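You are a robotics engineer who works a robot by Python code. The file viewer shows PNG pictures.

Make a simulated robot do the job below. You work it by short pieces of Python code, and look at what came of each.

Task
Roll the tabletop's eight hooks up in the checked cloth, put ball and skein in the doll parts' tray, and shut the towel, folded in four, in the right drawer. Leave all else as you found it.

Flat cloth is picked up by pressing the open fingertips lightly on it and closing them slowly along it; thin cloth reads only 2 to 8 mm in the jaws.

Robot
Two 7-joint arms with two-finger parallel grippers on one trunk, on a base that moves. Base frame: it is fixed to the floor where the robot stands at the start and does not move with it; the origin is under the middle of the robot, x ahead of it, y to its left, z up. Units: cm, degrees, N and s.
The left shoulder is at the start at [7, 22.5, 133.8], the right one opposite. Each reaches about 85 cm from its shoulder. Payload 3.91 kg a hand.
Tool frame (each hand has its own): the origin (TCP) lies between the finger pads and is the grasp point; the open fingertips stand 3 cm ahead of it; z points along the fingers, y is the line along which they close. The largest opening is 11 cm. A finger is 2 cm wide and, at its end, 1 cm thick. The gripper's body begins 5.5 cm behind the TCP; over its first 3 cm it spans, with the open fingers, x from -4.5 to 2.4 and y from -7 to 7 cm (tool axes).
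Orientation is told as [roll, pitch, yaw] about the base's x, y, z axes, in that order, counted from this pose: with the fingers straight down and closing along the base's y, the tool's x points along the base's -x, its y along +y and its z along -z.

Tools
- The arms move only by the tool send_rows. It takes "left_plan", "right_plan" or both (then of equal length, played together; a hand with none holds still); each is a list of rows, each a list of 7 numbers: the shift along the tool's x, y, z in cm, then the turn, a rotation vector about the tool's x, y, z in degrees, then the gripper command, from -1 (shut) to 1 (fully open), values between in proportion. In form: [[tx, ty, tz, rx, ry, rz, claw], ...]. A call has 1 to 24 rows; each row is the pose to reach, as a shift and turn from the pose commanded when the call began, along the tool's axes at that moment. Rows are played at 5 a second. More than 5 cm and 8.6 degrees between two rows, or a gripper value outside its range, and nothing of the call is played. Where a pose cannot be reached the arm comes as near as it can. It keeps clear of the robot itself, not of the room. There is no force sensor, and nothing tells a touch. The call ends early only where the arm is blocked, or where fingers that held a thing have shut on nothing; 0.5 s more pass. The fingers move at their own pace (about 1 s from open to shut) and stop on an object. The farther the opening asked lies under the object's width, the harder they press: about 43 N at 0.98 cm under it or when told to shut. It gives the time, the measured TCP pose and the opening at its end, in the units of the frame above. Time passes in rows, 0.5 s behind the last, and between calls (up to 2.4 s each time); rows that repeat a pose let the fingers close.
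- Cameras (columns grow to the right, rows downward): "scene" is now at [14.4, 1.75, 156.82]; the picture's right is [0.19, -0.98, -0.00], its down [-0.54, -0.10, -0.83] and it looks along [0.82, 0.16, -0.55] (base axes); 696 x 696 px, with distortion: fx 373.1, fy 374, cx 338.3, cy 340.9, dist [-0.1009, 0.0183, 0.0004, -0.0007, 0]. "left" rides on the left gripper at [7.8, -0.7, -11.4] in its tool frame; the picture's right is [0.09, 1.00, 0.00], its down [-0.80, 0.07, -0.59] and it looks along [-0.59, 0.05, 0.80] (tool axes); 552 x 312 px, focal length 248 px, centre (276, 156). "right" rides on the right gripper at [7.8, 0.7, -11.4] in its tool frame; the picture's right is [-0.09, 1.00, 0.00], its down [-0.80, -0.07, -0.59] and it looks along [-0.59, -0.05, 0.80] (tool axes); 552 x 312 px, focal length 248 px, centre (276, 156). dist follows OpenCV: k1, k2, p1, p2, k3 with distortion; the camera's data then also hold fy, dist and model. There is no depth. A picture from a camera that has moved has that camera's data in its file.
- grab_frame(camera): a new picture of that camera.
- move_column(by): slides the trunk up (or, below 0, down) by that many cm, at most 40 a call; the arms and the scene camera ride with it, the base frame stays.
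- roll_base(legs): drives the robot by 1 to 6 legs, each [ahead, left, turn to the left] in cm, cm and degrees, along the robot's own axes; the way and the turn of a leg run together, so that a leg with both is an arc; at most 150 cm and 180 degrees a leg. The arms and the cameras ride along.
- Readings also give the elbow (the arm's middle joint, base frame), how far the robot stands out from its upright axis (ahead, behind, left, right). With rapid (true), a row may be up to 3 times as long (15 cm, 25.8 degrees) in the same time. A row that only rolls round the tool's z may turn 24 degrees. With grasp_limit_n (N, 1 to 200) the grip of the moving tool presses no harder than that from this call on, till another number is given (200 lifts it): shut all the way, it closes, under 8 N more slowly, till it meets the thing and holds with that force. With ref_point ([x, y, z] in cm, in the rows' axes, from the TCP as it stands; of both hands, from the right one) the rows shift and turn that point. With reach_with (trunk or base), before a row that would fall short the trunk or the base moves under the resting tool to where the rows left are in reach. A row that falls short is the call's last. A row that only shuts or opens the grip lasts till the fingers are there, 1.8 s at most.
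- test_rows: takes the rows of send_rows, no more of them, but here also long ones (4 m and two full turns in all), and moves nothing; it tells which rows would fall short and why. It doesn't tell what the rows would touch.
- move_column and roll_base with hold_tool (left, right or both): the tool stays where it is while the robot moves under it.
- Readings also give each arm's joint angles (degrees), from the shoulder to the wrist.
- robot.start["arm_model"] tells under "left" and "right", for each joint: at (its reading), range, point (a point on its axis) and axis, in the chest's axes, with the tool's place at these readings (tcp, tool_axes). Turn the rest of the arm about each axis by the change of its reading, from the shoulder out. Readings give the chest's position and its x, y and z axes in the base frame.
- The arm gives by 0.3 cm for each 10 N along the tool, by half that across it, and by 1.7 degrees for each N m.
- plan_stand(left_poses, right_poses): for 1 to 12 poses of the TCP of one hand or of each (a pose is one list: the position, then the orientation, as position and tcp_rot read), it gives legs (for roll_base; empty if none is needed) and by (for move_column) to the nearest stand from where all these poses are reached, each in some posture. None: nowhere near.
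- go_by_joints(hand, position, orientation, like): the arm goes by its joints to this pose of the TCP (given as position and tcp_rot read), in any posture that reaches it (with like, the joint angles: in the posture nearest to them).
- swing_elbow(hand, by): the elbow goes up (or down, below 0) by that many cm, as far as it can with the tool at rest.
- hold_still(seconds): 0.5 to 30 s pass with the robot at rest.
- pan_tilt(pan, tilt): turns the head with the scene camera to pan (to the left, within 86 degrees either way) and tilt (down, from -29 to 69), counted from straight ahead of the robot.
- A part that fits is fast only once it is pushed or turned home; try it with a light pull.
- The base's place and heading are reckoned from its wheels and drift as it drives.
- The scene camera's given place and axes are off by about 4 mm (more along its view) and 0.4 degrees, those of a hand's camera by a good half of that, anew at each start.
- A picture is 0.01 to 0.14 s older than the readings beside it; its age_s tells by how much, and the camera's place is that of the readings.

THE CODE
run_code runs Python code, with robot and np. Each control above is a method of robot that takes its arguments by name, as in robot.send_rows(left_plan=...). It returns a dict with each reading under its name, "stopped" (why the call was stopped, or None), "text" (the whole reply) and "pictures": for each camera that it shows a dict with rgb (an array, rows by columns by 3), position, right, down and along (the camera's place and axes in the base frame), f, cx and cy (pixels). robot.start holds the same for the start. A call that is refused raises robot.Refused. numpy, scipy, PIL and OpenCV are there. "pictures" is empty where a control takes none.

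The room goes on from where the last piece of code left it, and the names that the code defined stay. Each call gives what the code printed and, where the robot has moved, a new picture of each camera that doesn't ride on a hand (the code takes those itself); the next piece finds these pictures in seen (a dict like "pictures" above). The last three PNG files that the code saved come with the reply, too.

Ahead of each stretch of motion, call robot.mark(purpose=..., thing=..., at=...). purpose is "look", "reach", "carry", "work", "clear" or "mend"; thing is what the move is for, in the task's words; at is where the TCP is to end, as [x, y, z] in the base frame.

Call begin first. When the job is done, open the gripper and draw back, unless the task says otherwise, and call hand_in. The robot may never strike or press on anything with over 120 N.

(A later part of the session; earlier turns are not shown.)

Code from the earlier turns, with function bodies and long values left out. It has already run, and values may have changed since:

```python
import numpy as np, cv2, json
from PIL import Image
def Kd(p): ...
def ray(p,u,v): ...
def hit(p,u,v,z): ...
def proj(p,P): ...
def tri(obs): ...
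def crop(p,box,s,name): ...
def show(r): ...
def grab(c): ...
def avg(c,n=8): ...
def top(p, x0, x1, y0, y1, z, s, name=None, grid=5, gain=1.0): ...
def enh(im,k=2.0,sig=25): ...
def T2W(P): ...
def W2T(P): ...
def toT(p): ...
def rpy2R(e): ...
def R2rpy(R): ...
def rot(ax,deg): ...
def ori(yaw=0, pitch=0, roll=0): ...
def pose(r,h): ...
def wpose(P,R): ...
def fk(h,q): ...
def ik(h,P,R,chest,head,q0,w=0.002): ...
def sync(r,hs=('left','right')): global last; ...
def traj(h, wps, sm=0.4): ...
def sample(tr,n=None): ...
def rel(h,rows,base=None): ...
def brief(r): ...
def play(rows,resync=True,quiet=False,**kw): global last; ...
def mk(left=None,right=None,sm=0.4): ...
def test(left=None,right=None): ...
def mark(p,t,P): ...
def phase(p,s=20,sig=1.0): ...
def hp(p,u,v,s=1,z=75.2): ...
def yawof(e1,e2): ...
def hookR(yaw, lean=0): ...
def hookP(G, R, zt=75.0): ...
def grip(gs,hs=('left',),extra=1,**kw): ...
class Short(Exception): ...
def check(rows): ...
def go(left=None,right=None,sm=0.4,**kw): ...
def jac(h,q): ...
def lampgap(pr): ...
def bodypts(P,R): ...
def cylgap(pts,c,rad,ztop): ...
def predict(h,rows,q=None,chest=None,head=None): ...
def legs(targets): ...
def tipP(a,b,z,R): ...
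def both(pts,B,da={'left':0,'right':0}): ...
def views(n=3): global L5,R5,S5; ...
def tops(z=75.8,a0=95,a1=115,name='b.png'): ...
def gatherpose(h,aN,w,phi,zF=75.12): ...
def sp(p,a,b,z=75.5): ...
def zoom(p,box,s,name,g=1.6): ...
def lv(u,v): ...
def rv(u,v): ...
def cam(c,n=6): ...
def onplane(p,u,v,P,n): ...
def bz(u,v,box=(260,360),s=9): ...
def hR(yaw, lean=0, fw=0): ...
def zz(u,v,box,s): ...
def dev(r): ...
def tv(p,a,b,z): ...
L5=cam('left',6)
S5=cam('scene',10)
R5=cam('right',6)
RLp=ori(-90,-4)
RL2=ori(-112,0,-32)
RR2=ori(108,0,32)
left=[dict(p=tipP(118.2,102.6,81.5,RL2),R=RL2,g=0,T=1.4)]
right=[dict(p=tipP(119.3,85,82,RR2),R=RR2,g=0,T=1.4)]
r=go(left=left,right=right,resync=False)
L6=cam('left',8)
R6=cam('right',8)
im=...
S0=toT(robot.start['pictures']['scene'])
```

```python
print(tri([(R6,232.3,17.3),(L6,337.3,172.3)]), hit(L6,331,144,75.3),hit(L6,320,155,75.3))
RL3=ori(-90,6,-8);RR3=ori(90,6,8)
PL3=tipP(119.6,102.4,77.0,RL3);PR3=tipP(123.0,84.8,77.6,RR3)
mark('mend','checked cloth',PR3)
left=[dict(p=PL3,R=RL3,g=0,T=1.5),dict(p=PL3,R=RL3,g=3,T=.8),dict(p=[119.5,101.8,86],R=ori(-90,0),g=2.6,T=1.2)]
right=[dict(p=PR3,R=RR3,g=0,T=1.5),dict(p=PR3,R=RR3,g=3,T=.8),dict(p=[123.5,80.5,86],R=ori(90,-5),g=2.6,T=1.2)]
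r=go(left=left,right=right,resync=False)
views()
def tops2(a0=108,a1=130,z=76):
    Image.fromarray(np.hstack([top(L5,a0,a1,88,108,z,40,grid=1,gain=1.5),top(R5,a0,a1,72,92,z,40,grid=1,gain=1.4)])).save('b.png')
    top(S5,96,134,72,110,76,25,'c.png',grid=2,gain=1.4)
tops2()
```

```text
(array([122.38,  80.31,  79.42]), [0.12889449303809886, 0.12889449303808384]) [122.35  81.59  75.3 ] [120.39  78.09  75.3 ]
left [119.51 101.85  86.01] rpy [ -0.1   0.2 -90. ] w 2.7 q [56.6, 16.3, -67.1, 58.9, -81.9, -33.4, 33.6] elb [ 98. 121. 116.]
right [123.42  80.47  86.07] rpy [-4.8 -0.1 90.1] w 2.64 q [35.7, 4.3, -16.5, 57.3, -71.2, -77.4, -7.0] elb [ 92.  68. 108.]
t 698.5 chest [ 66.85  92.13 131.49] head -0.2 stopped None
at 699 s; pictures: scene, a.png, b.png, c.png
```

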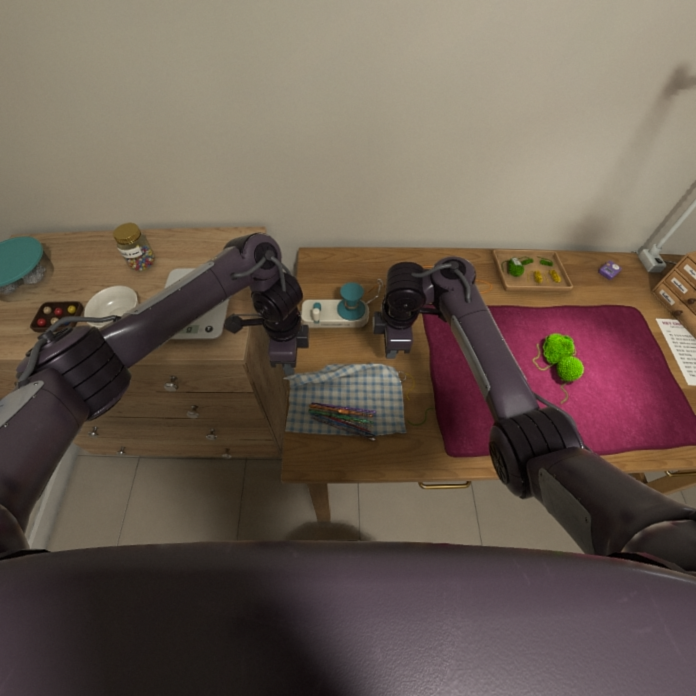

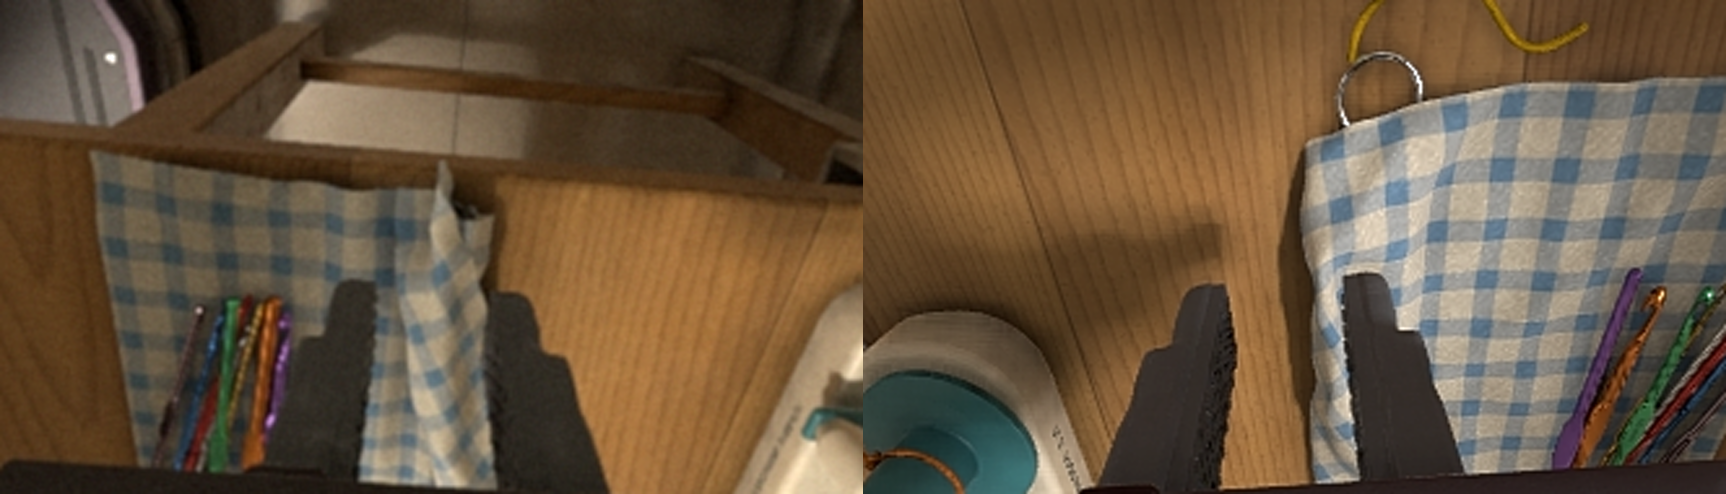

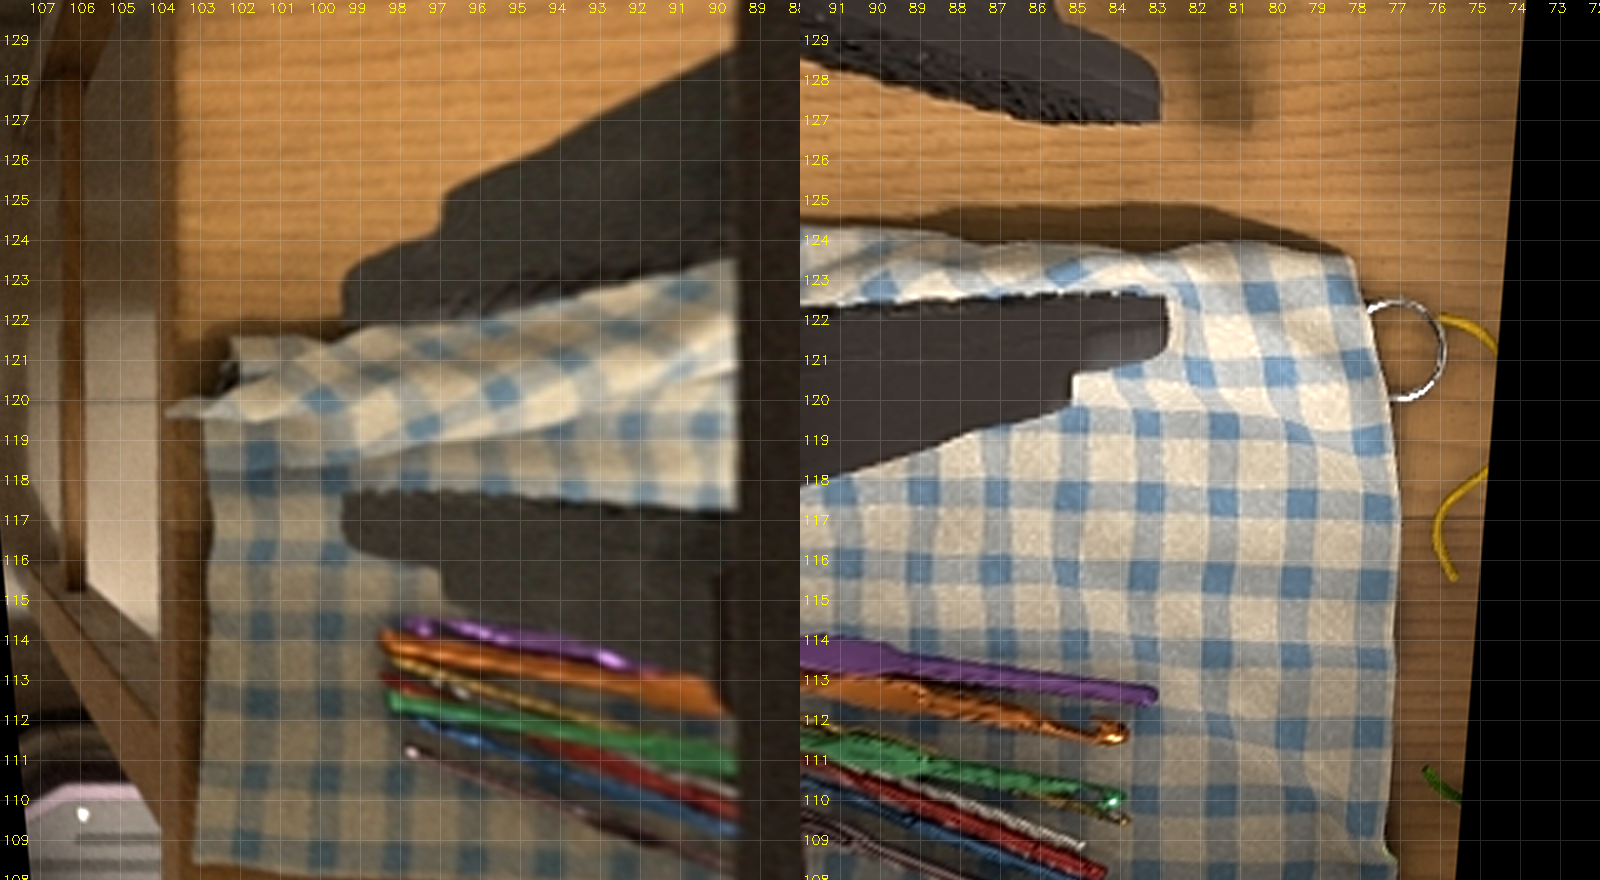

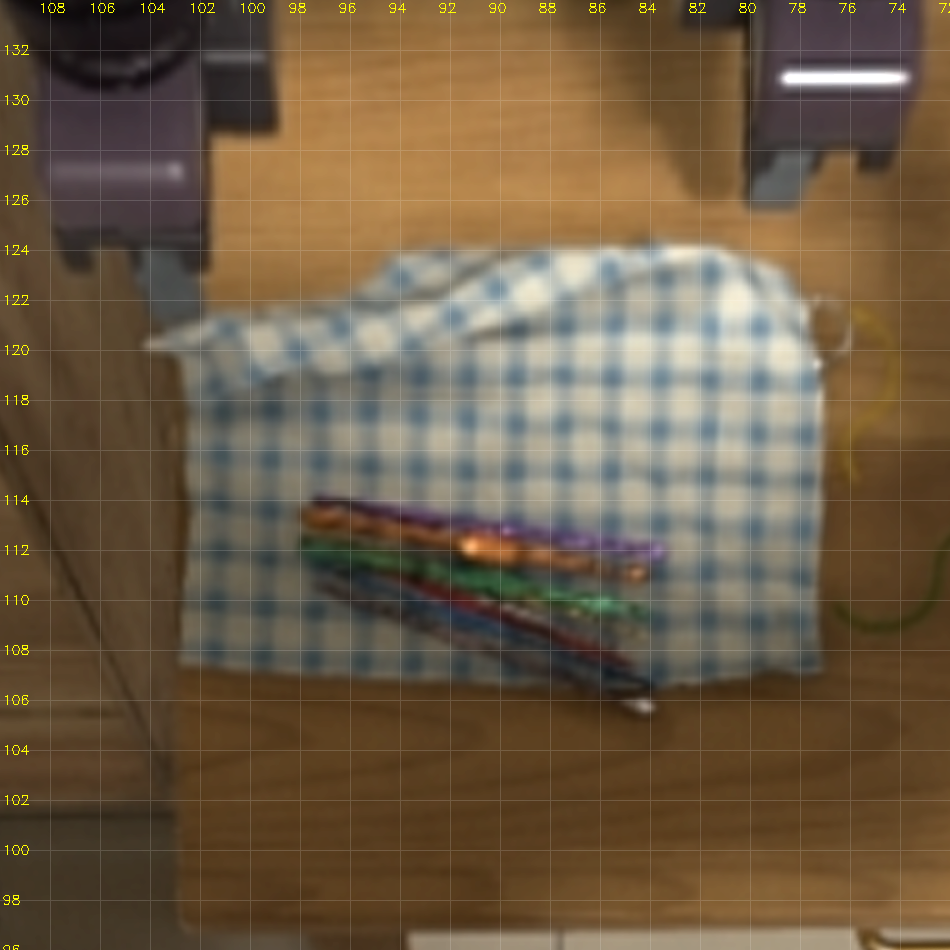

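```python
RV=ori(100,0,42);PV=tipP(122.5,72.5,78.5,RV)
mark('look','checked cloth',PV)
rows=mk(right=[dict(p=PV,R=RV,g=7,T=1.8)]);print(lampgap(predict('right',rows['right'])))
r=go(right=[dict(p=PV,R=RV,g=7,T=1.8)],resync=False)
R6=cam('right',8);print(R6['position'])
Image.fromarray(cv2.resize(np.clip(R6['rgb'][0:200,90:462][::-1,::-1]*1.5,0,255).astype(np.uint8),None,fx=4.4,fy=4.4,interpolation=cv2.INTER_CUBIC)).save('a.png')
```

```text
26.871270371934493
left [119.49 101.78  86.03] rpy [ -0.1   0.2 -90. ] w 2.7 q [56.6, 16.2, -67.1, 58.9, -82.0, -33.4, 33.7] elb [ 98. 121. 116.]
right [122.38  70.48  80.74] rpy [ -8.9 -41.1 103.3] w 6.97 q [48.5, 16.2, 20.3, 5.3, -68.0, -54.4, -66.7] elb [ 96.  61. 114.]
t 701.9 chest [ 66.84  92.03 131.44] head -0.2 stopped None
[122.84  57.12  84.01]
at 702 s; pictures: scene, a.png
```

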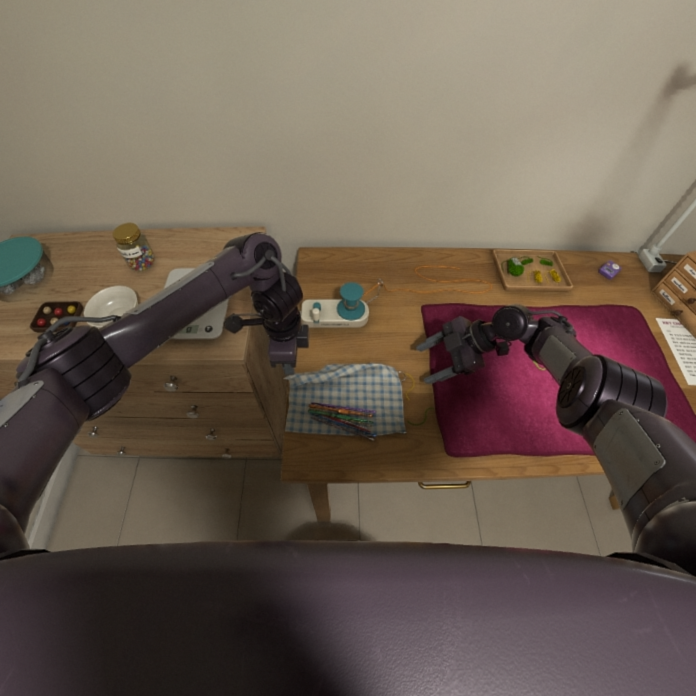

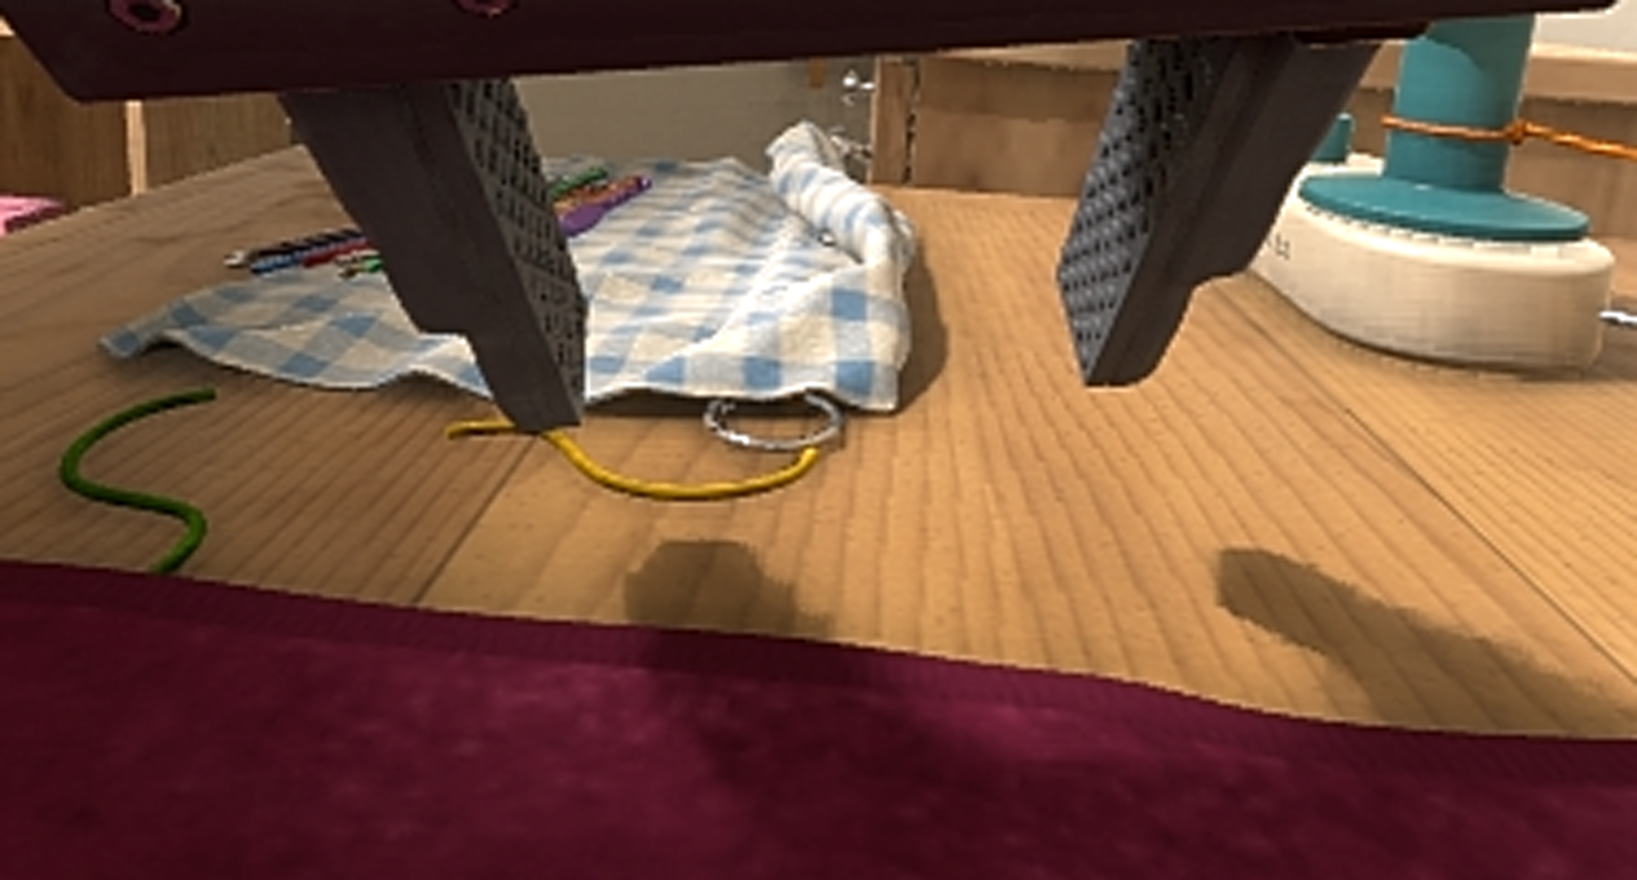

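```python
mark('reach','checked cloth',[123,97,85])
r=go(left=[dict(p=[123,100,85],R=ori(-90,-5),g=7,T=1.6)],right=[dict(p=[123.0,80,85],R=ori(90,-5,8),g=7,T=1.6)],resync=False)
views()
Image.fromarray(np.hstack([top(L5,114,130,86,106,76,42,grid=1,gain=1.5),top(R5,114,130,76,96,76,42,grid=1,gain=1.4)])).save('b.png')
top(S5,96,134,72,110,76,25,'c.png',grid=2,gain=1.4)
```

```text
left [123.01  99.98  84.98] rpy [  4.9   0.2 -90.1] w 6.97 q [59.1, 11.8, -71.5, 51.3, -72.9, -32.8, 28.4] elb [ 99. 119. 117.]
right [122.98  79.97  85.01] rpy [-4.7 -7.9 89.9] w 6.97 q [30.1, 2.5, -6.0, 60.4, -66.6, -76.3, -18.7] elb [ 90.  68. 107.]
t 705.1 chest [ 66.83  92.1  131.5 ] head -0.2 stopped None
at 705 s; pictures: scene, a.png, b.png, c.png
```

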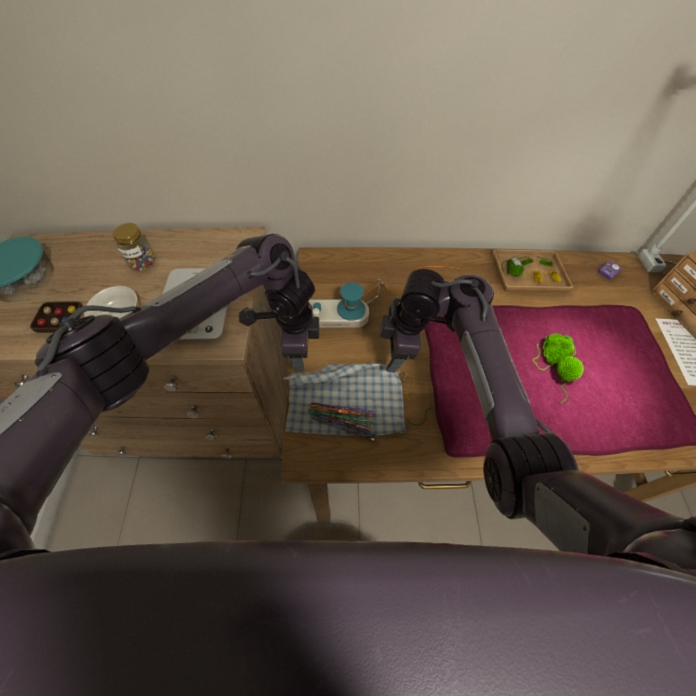

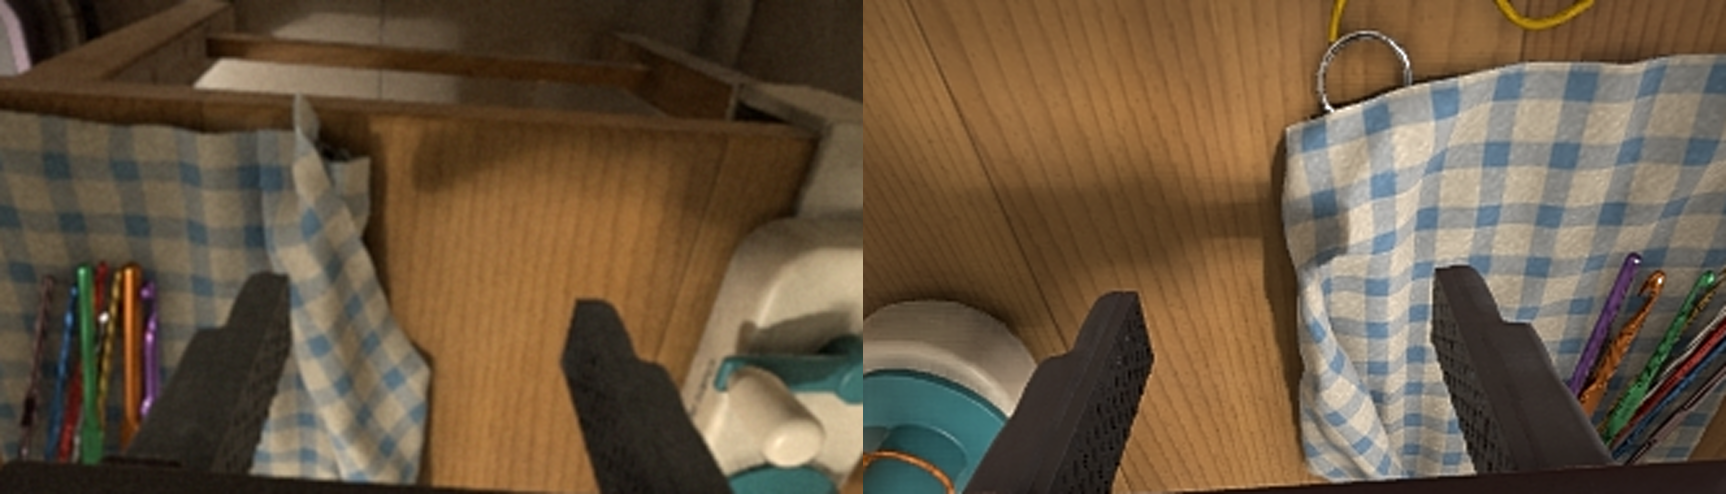

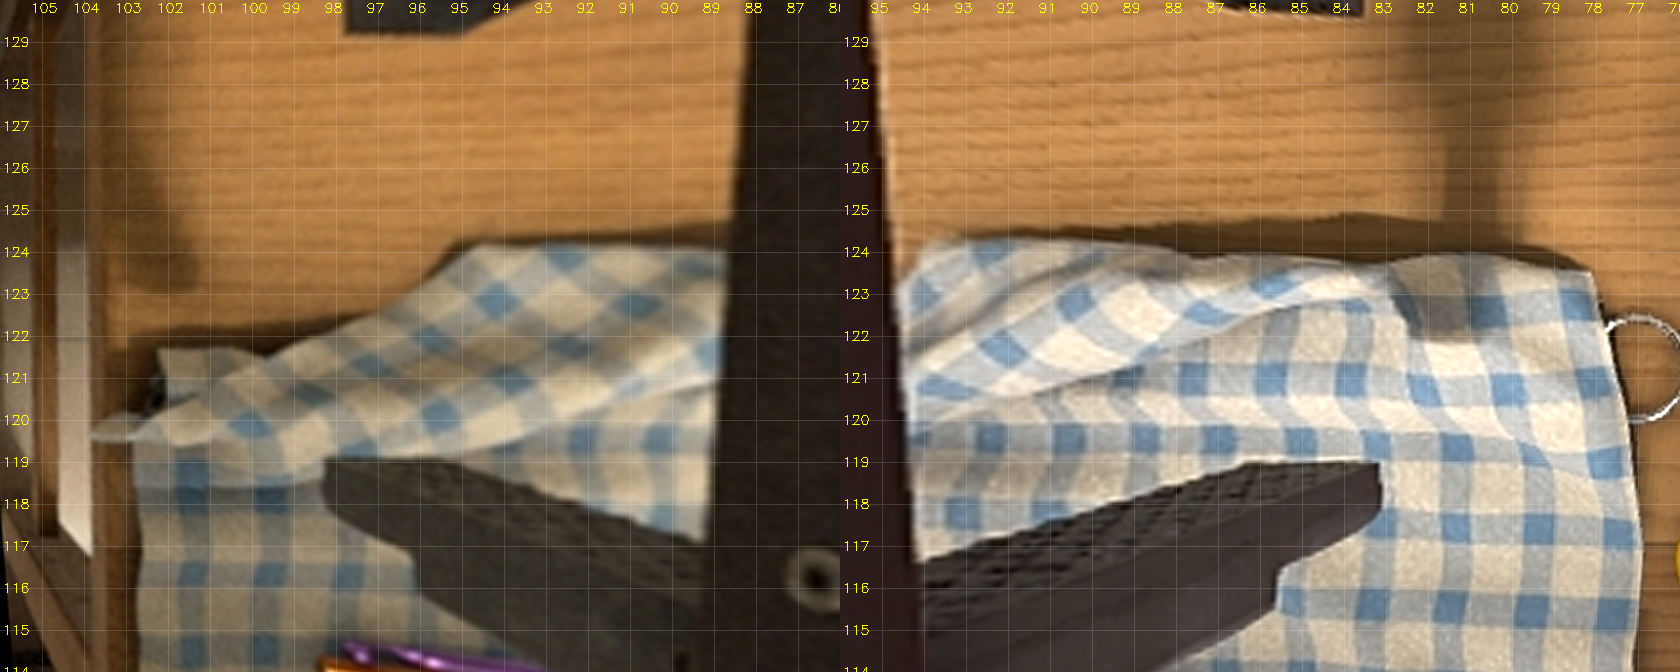

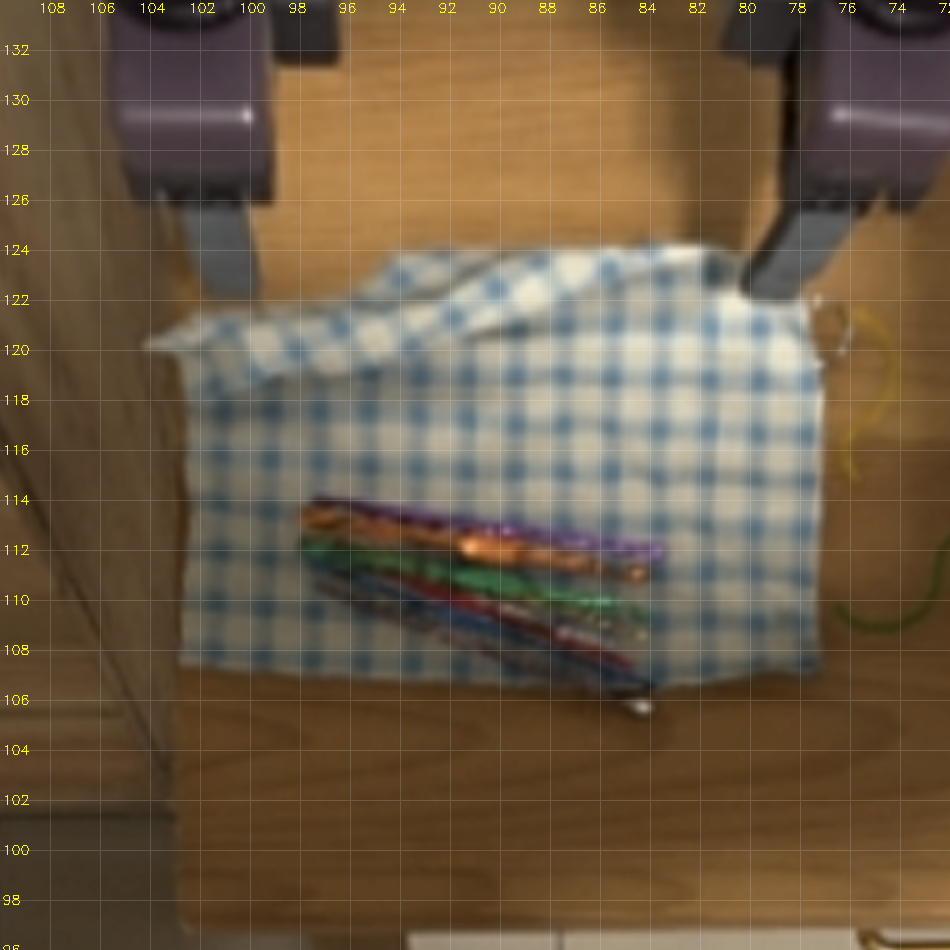

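```python
RLp=ori(-90,-4,-6);RRp=ori(90,3)
PLp=tipP(119.9,103.7,76.2,RLp);PRp=tipP(123.3,84.6,75.55,RRp)
mark('mend','checked cloth',PRp)
left=[dict(p=PLp+[0,0,2.5],R=RLp,g=2.6,T=1.0),dict(p=PLp,R=RLp,g=2.6,T=.7)]
right=[dict(p=PRp+[0,0,2.5],R=RRp,g=2.6,T=1.0),dict(p=PRp,R=RRp,g=2.6,T=.7)]
r=go(left=left,right=right,resync=False);print(dev(r))
views()
```

```text
left [119.68 104.04  79.21] rpy [  4.1  -5.9 -90. ] w 2.54 q [50.5, 21.9, -71.0, 58.6, -63.3, -27.5, 21.5] elb [ 96. 124. 114.]
right [123.36  84.64  78.58] rpy [ 3.1  0.  90.1] w 2.54 q [42.4, -2.9, -22.7, 31.9, -44.7, -70.1, -28.8] elb [ 95.  72. 111.]
t 708.5 chest [ 66.82  92.19 131.5 ] head -0.2 stopped None
[array([-0.01,  0.03,  0.03]), array([-0.1 ,  0.04,  0.03])]
at 709 s; pictures: scene, a.png, c.png
```

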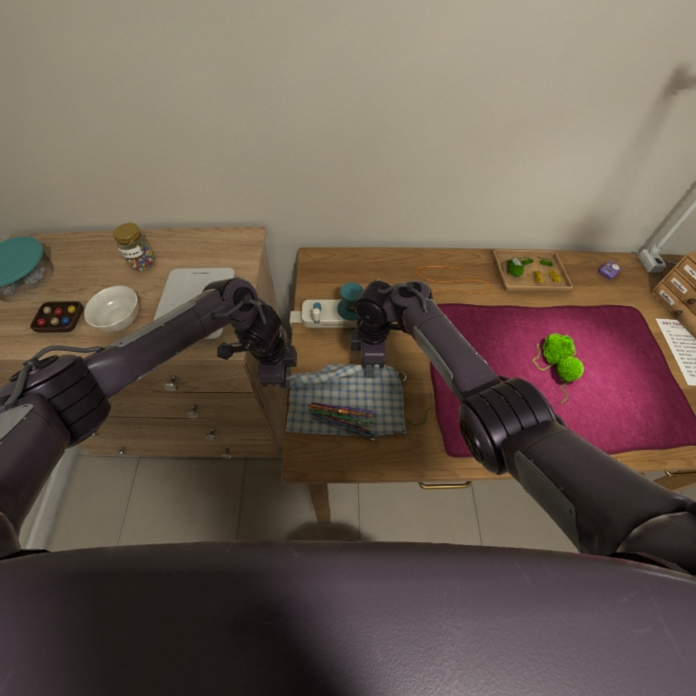

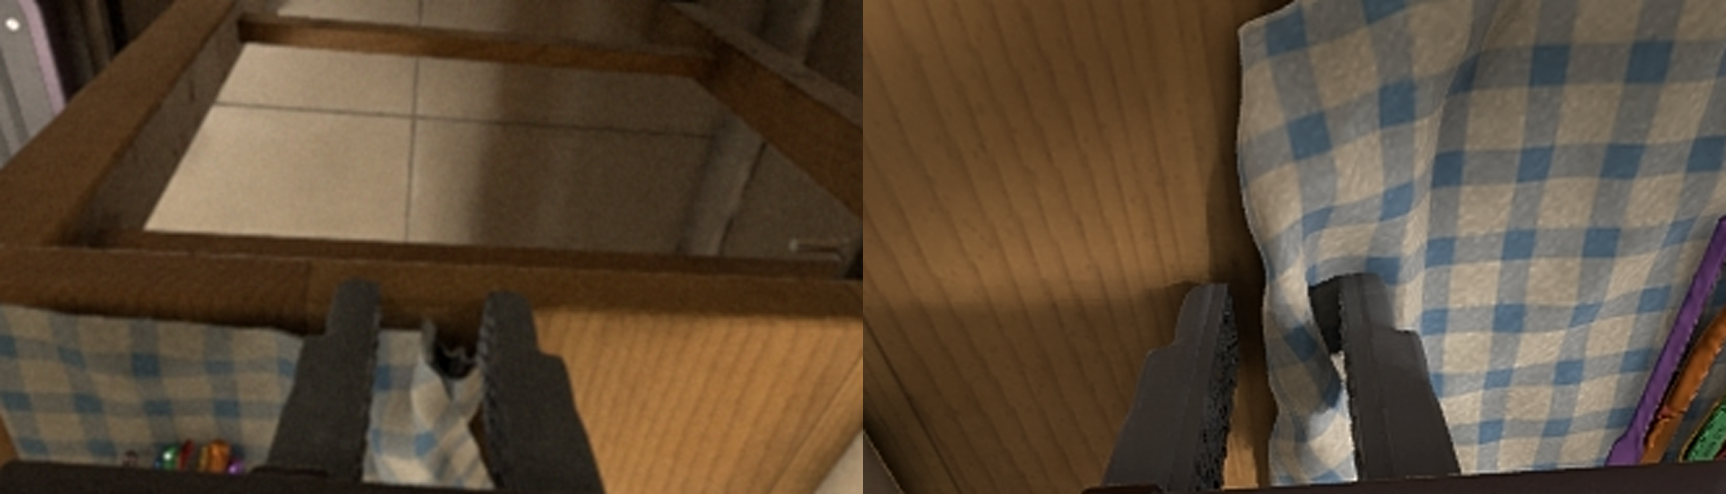

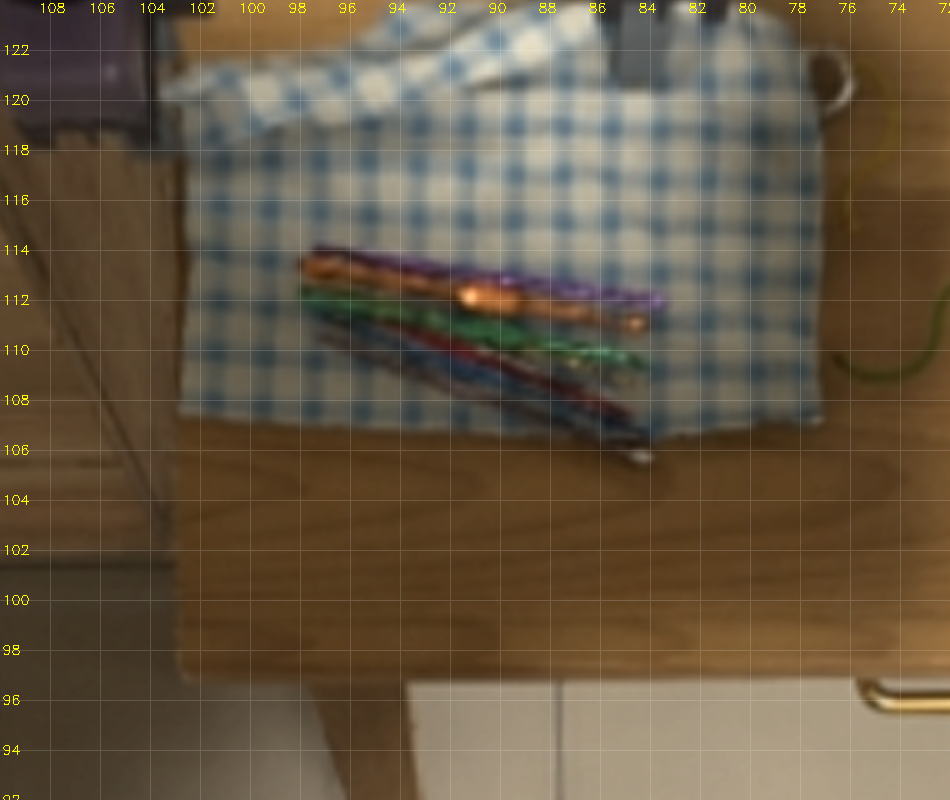

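```python
L6=cam('left',10)
zoom(L6,(245,100,315,190),11,'a.png',2.2)
```

```text
at 709 s; pictures: a.png
```

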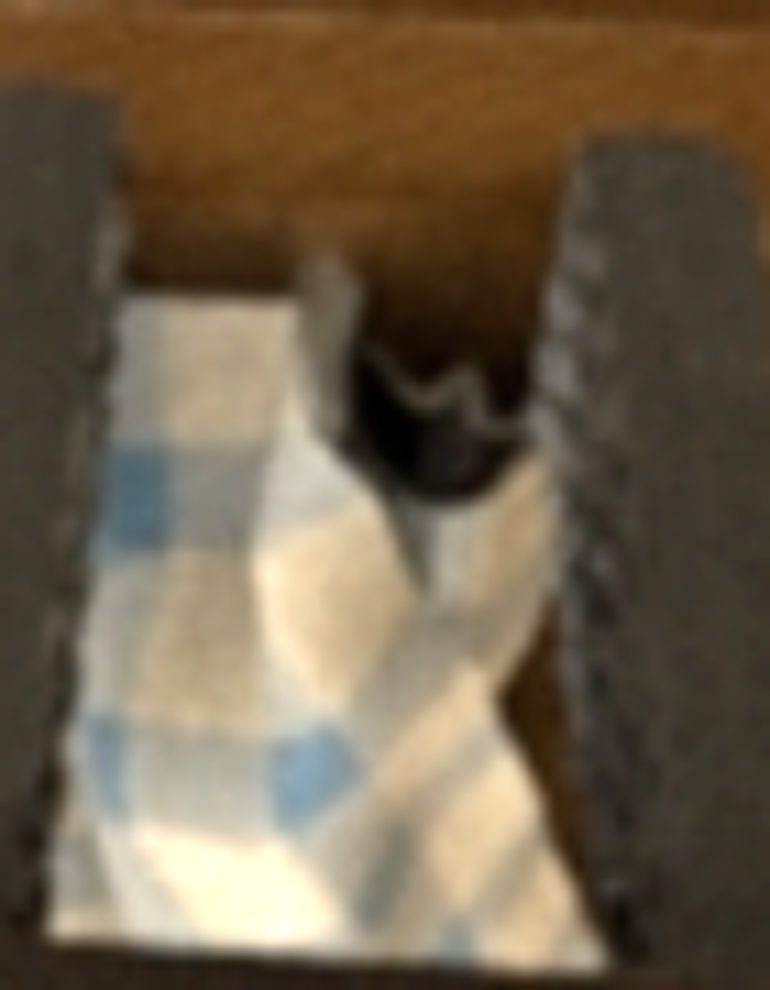

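```python
ims=[]
for n in('S1','S2','S3','Sfree','Sold','S6'):
    im=top(globals()[n],94,132,72,110,75.5,14,grid=4,gain=1.4);cv2.putText(im,n,(200,40),0,1,(255,0,0),2);ims.append(im)
Image.fromarray(np.vstack([np.hstack(ims[:3]),np.hstack(ims[3:])])).save('a.png')
import glob,os
print(sorted(glob.glob('*.png'),key=os.path.getmtime))
```

```text
['s.png', 'b.png', 'c.png', 'a.png']
at 709 s; pictures: a.png
```

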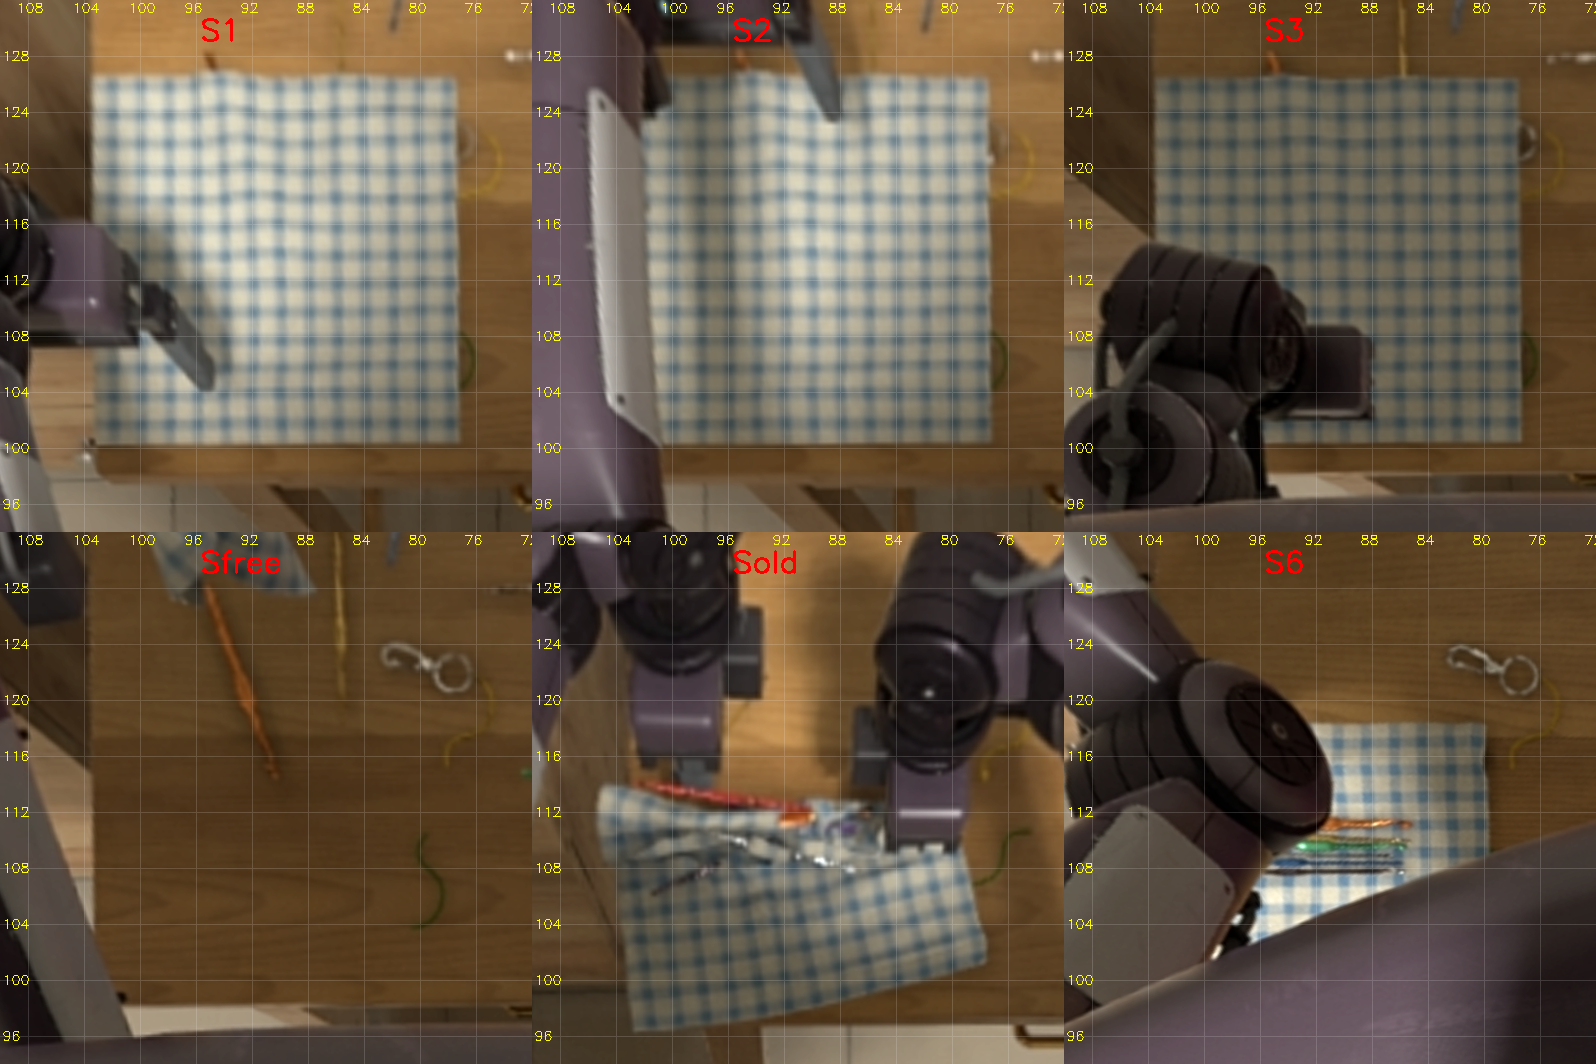

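```python
r=grip([1.2,0],hs=('left','right'),extra=1,quiet=True);print(r['left_width'],r['right_width'],dev(r))
RLa=ori(-90,-18,-6);RRa=ori(90,-18,6)
left=[dict(p=tipP(118.3,102.6,80,RLp),R=RLp,g=0,T=1.0),dict(p=tipP(115.5,102.3,82,RLa),R=RLa,g=0,T=1.0)]
right=[dict(p=tipP(121,84.8,81,RRp),R=RRp,g=0,T=1.0),dict(p=tipP(116,85,85.5,RRa),R=RRa,g=0,T=1.0)]
r=go(left=left,right=right,resync=False);print(dev(r))
views();zoom(S5,(270,330,430,450),7,'b.png',1.5)
```

```text
0.15 0.22 [array([-0.03,  0.05,  0.01]), array([-0.07,  0.  ,  0.09])]
left [114.57 102.61  84.91] rpy [ 17.8  -5.9 -90.2] w 0.15 q [44.2, 36.2, -70.9, 93.1, -57.3, -43.3, 33.5] elb [ 91. 131. 114.]
right [115.    84.67  88.45] rpy [-18.   -6.2  90. ] w 0.22 q [11.8, 9.3, -20.2, 95.1, -61.9, -76.5, -5.2] elb [ 81.  65. 103.]
t 713.5 chest [ 66.69  92.16 131.5 ] head -0.2 stopped None
[array([-0.  ,  0.01,  0.07]), array([-0.07, -0.03,  0.11])]
at 714 s; pictures: scene, a.png, c.png, b.png
```

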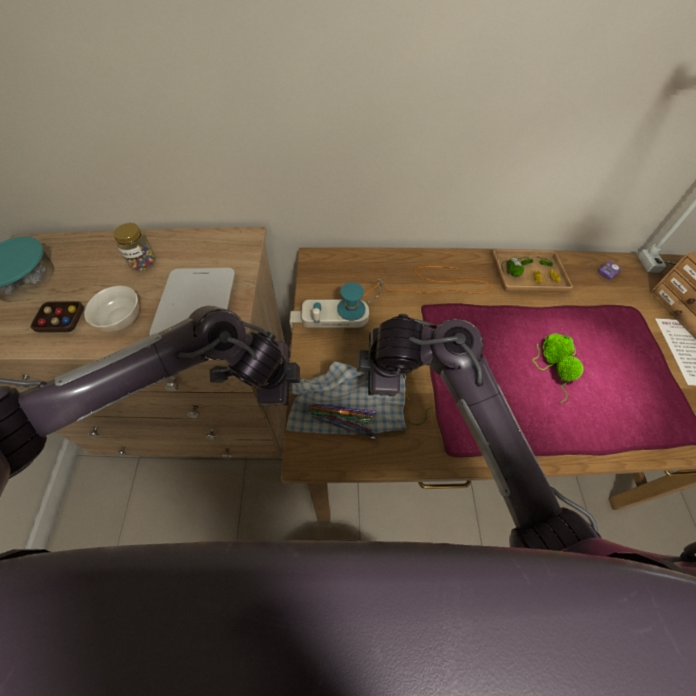

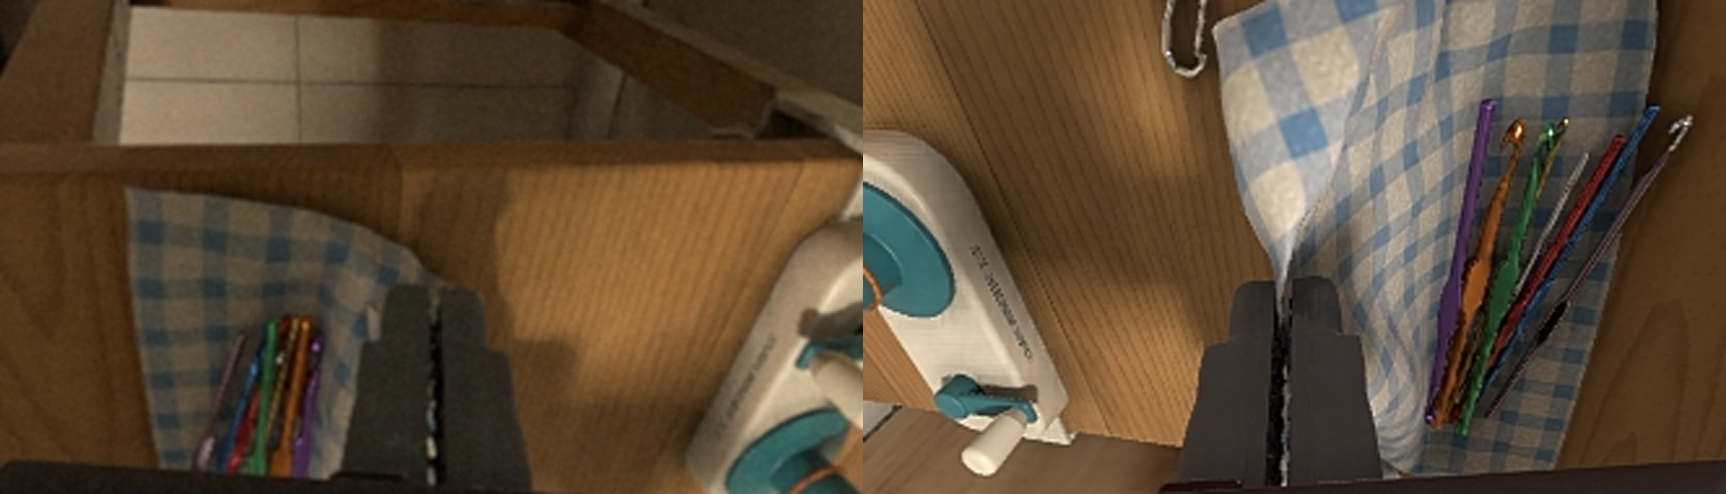

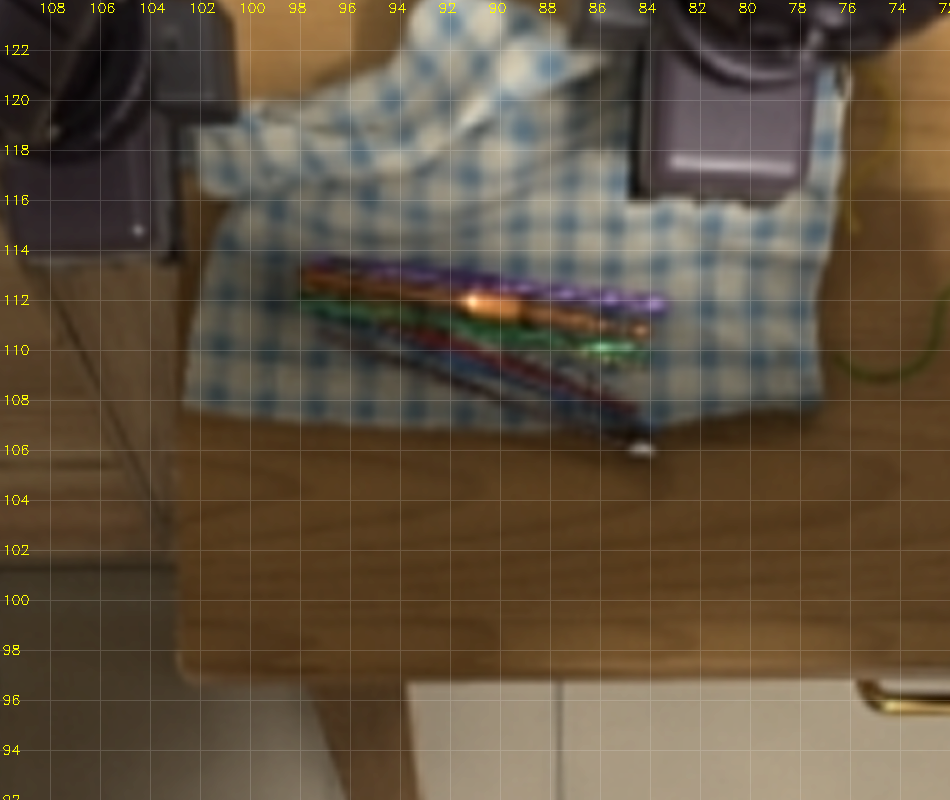

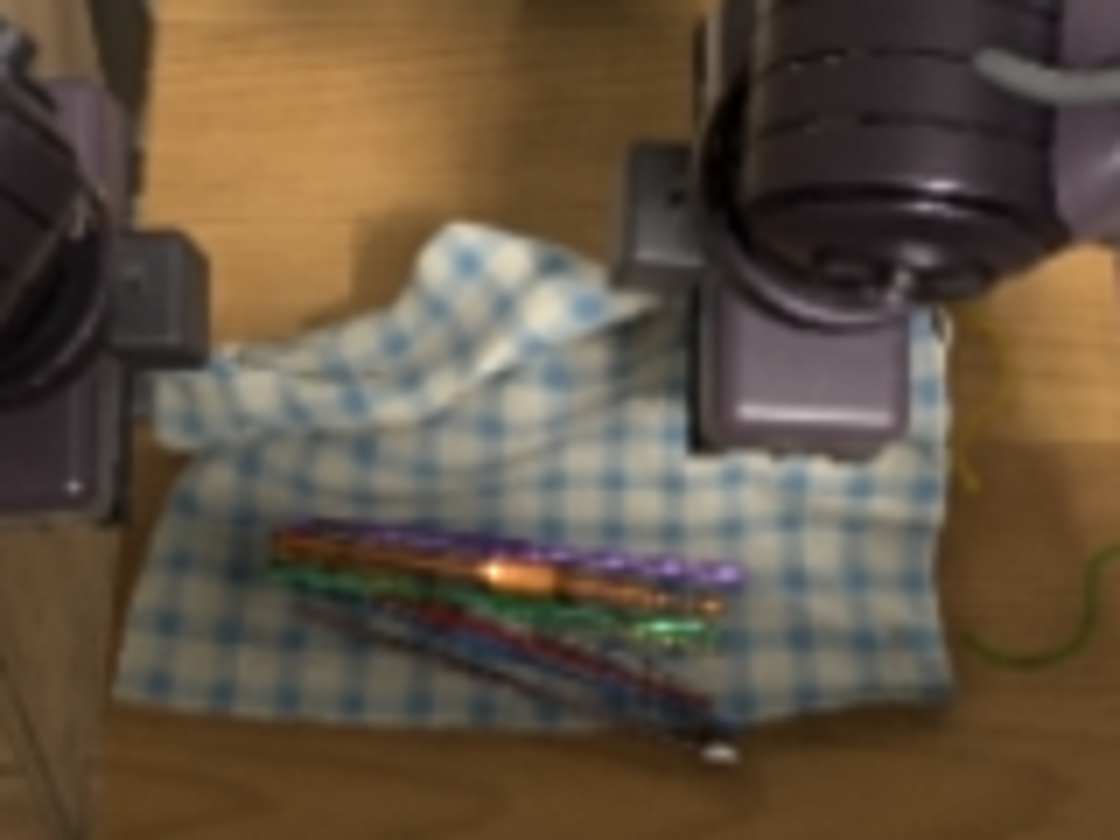

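```python
RV=hR(-135,18,0);PV=tipP(122,99,82,RV)
mark('look','checked cloth',PV)
rows=mk(left=[dict(p=PV,R=RV,g=8,T=2)]);pr=predict('left',rows['left']);print(pr[-1][0].round(),pr[-1][2],pr[-1][1].round())
print(PV+RV@np.array([7.8,-.7,-11.4]))
r=go(left=[dict(p=PV,R=RV,g=8,T=2)],resync=False)
L6=cam('left',8)
def up(p,name,box=(0,200,60,492),s=3.6,g=1.6): Image.fromarray(cv2.resize(np.clip(p['rgb'][box[0]:box[1],box[2]:box[3]][::-1,::-1]*g,0,255).astype(np.uint8),None,fx=s,fy=s,interpolation=cv2.INTER_CUBIC)).save(name)
up(L6,'a.png',g=2)
```

```text
[  71.   -6. -113.   13.  -72.   32.  -20.] 0.3716607421824266 [[ 73. 108. 132.]
 [ 73. 115. 132.]
 [ 82. 114. 129.]
 [101. 109. 121.]
 [126. 102. 110.]
 [126. 104. 103.]
 [125. 103.  98.]]
[129.9  107.89  93.28]
left [122.94  99.66  84.82] rpy [   0.1  -18.1 -135.2] w 7.97 q [72.8, -4.1, -117.5, 20.4, -68.0, 34.5, -14.4] elb [101. 111. 122.]
right [115.    84.65  88.43] rpy [-18.   -6.2  90. ] w 0.22 q [11.6, 9.2, -20.1, 95.3, -62.1, -76.7, -5.1] elb [ 81.  66. 103.]
t 716.6 chest [ 66.8   92.11 131.47] head -0.1 stopped None
at 717 s; pictures: scene, a.png
```

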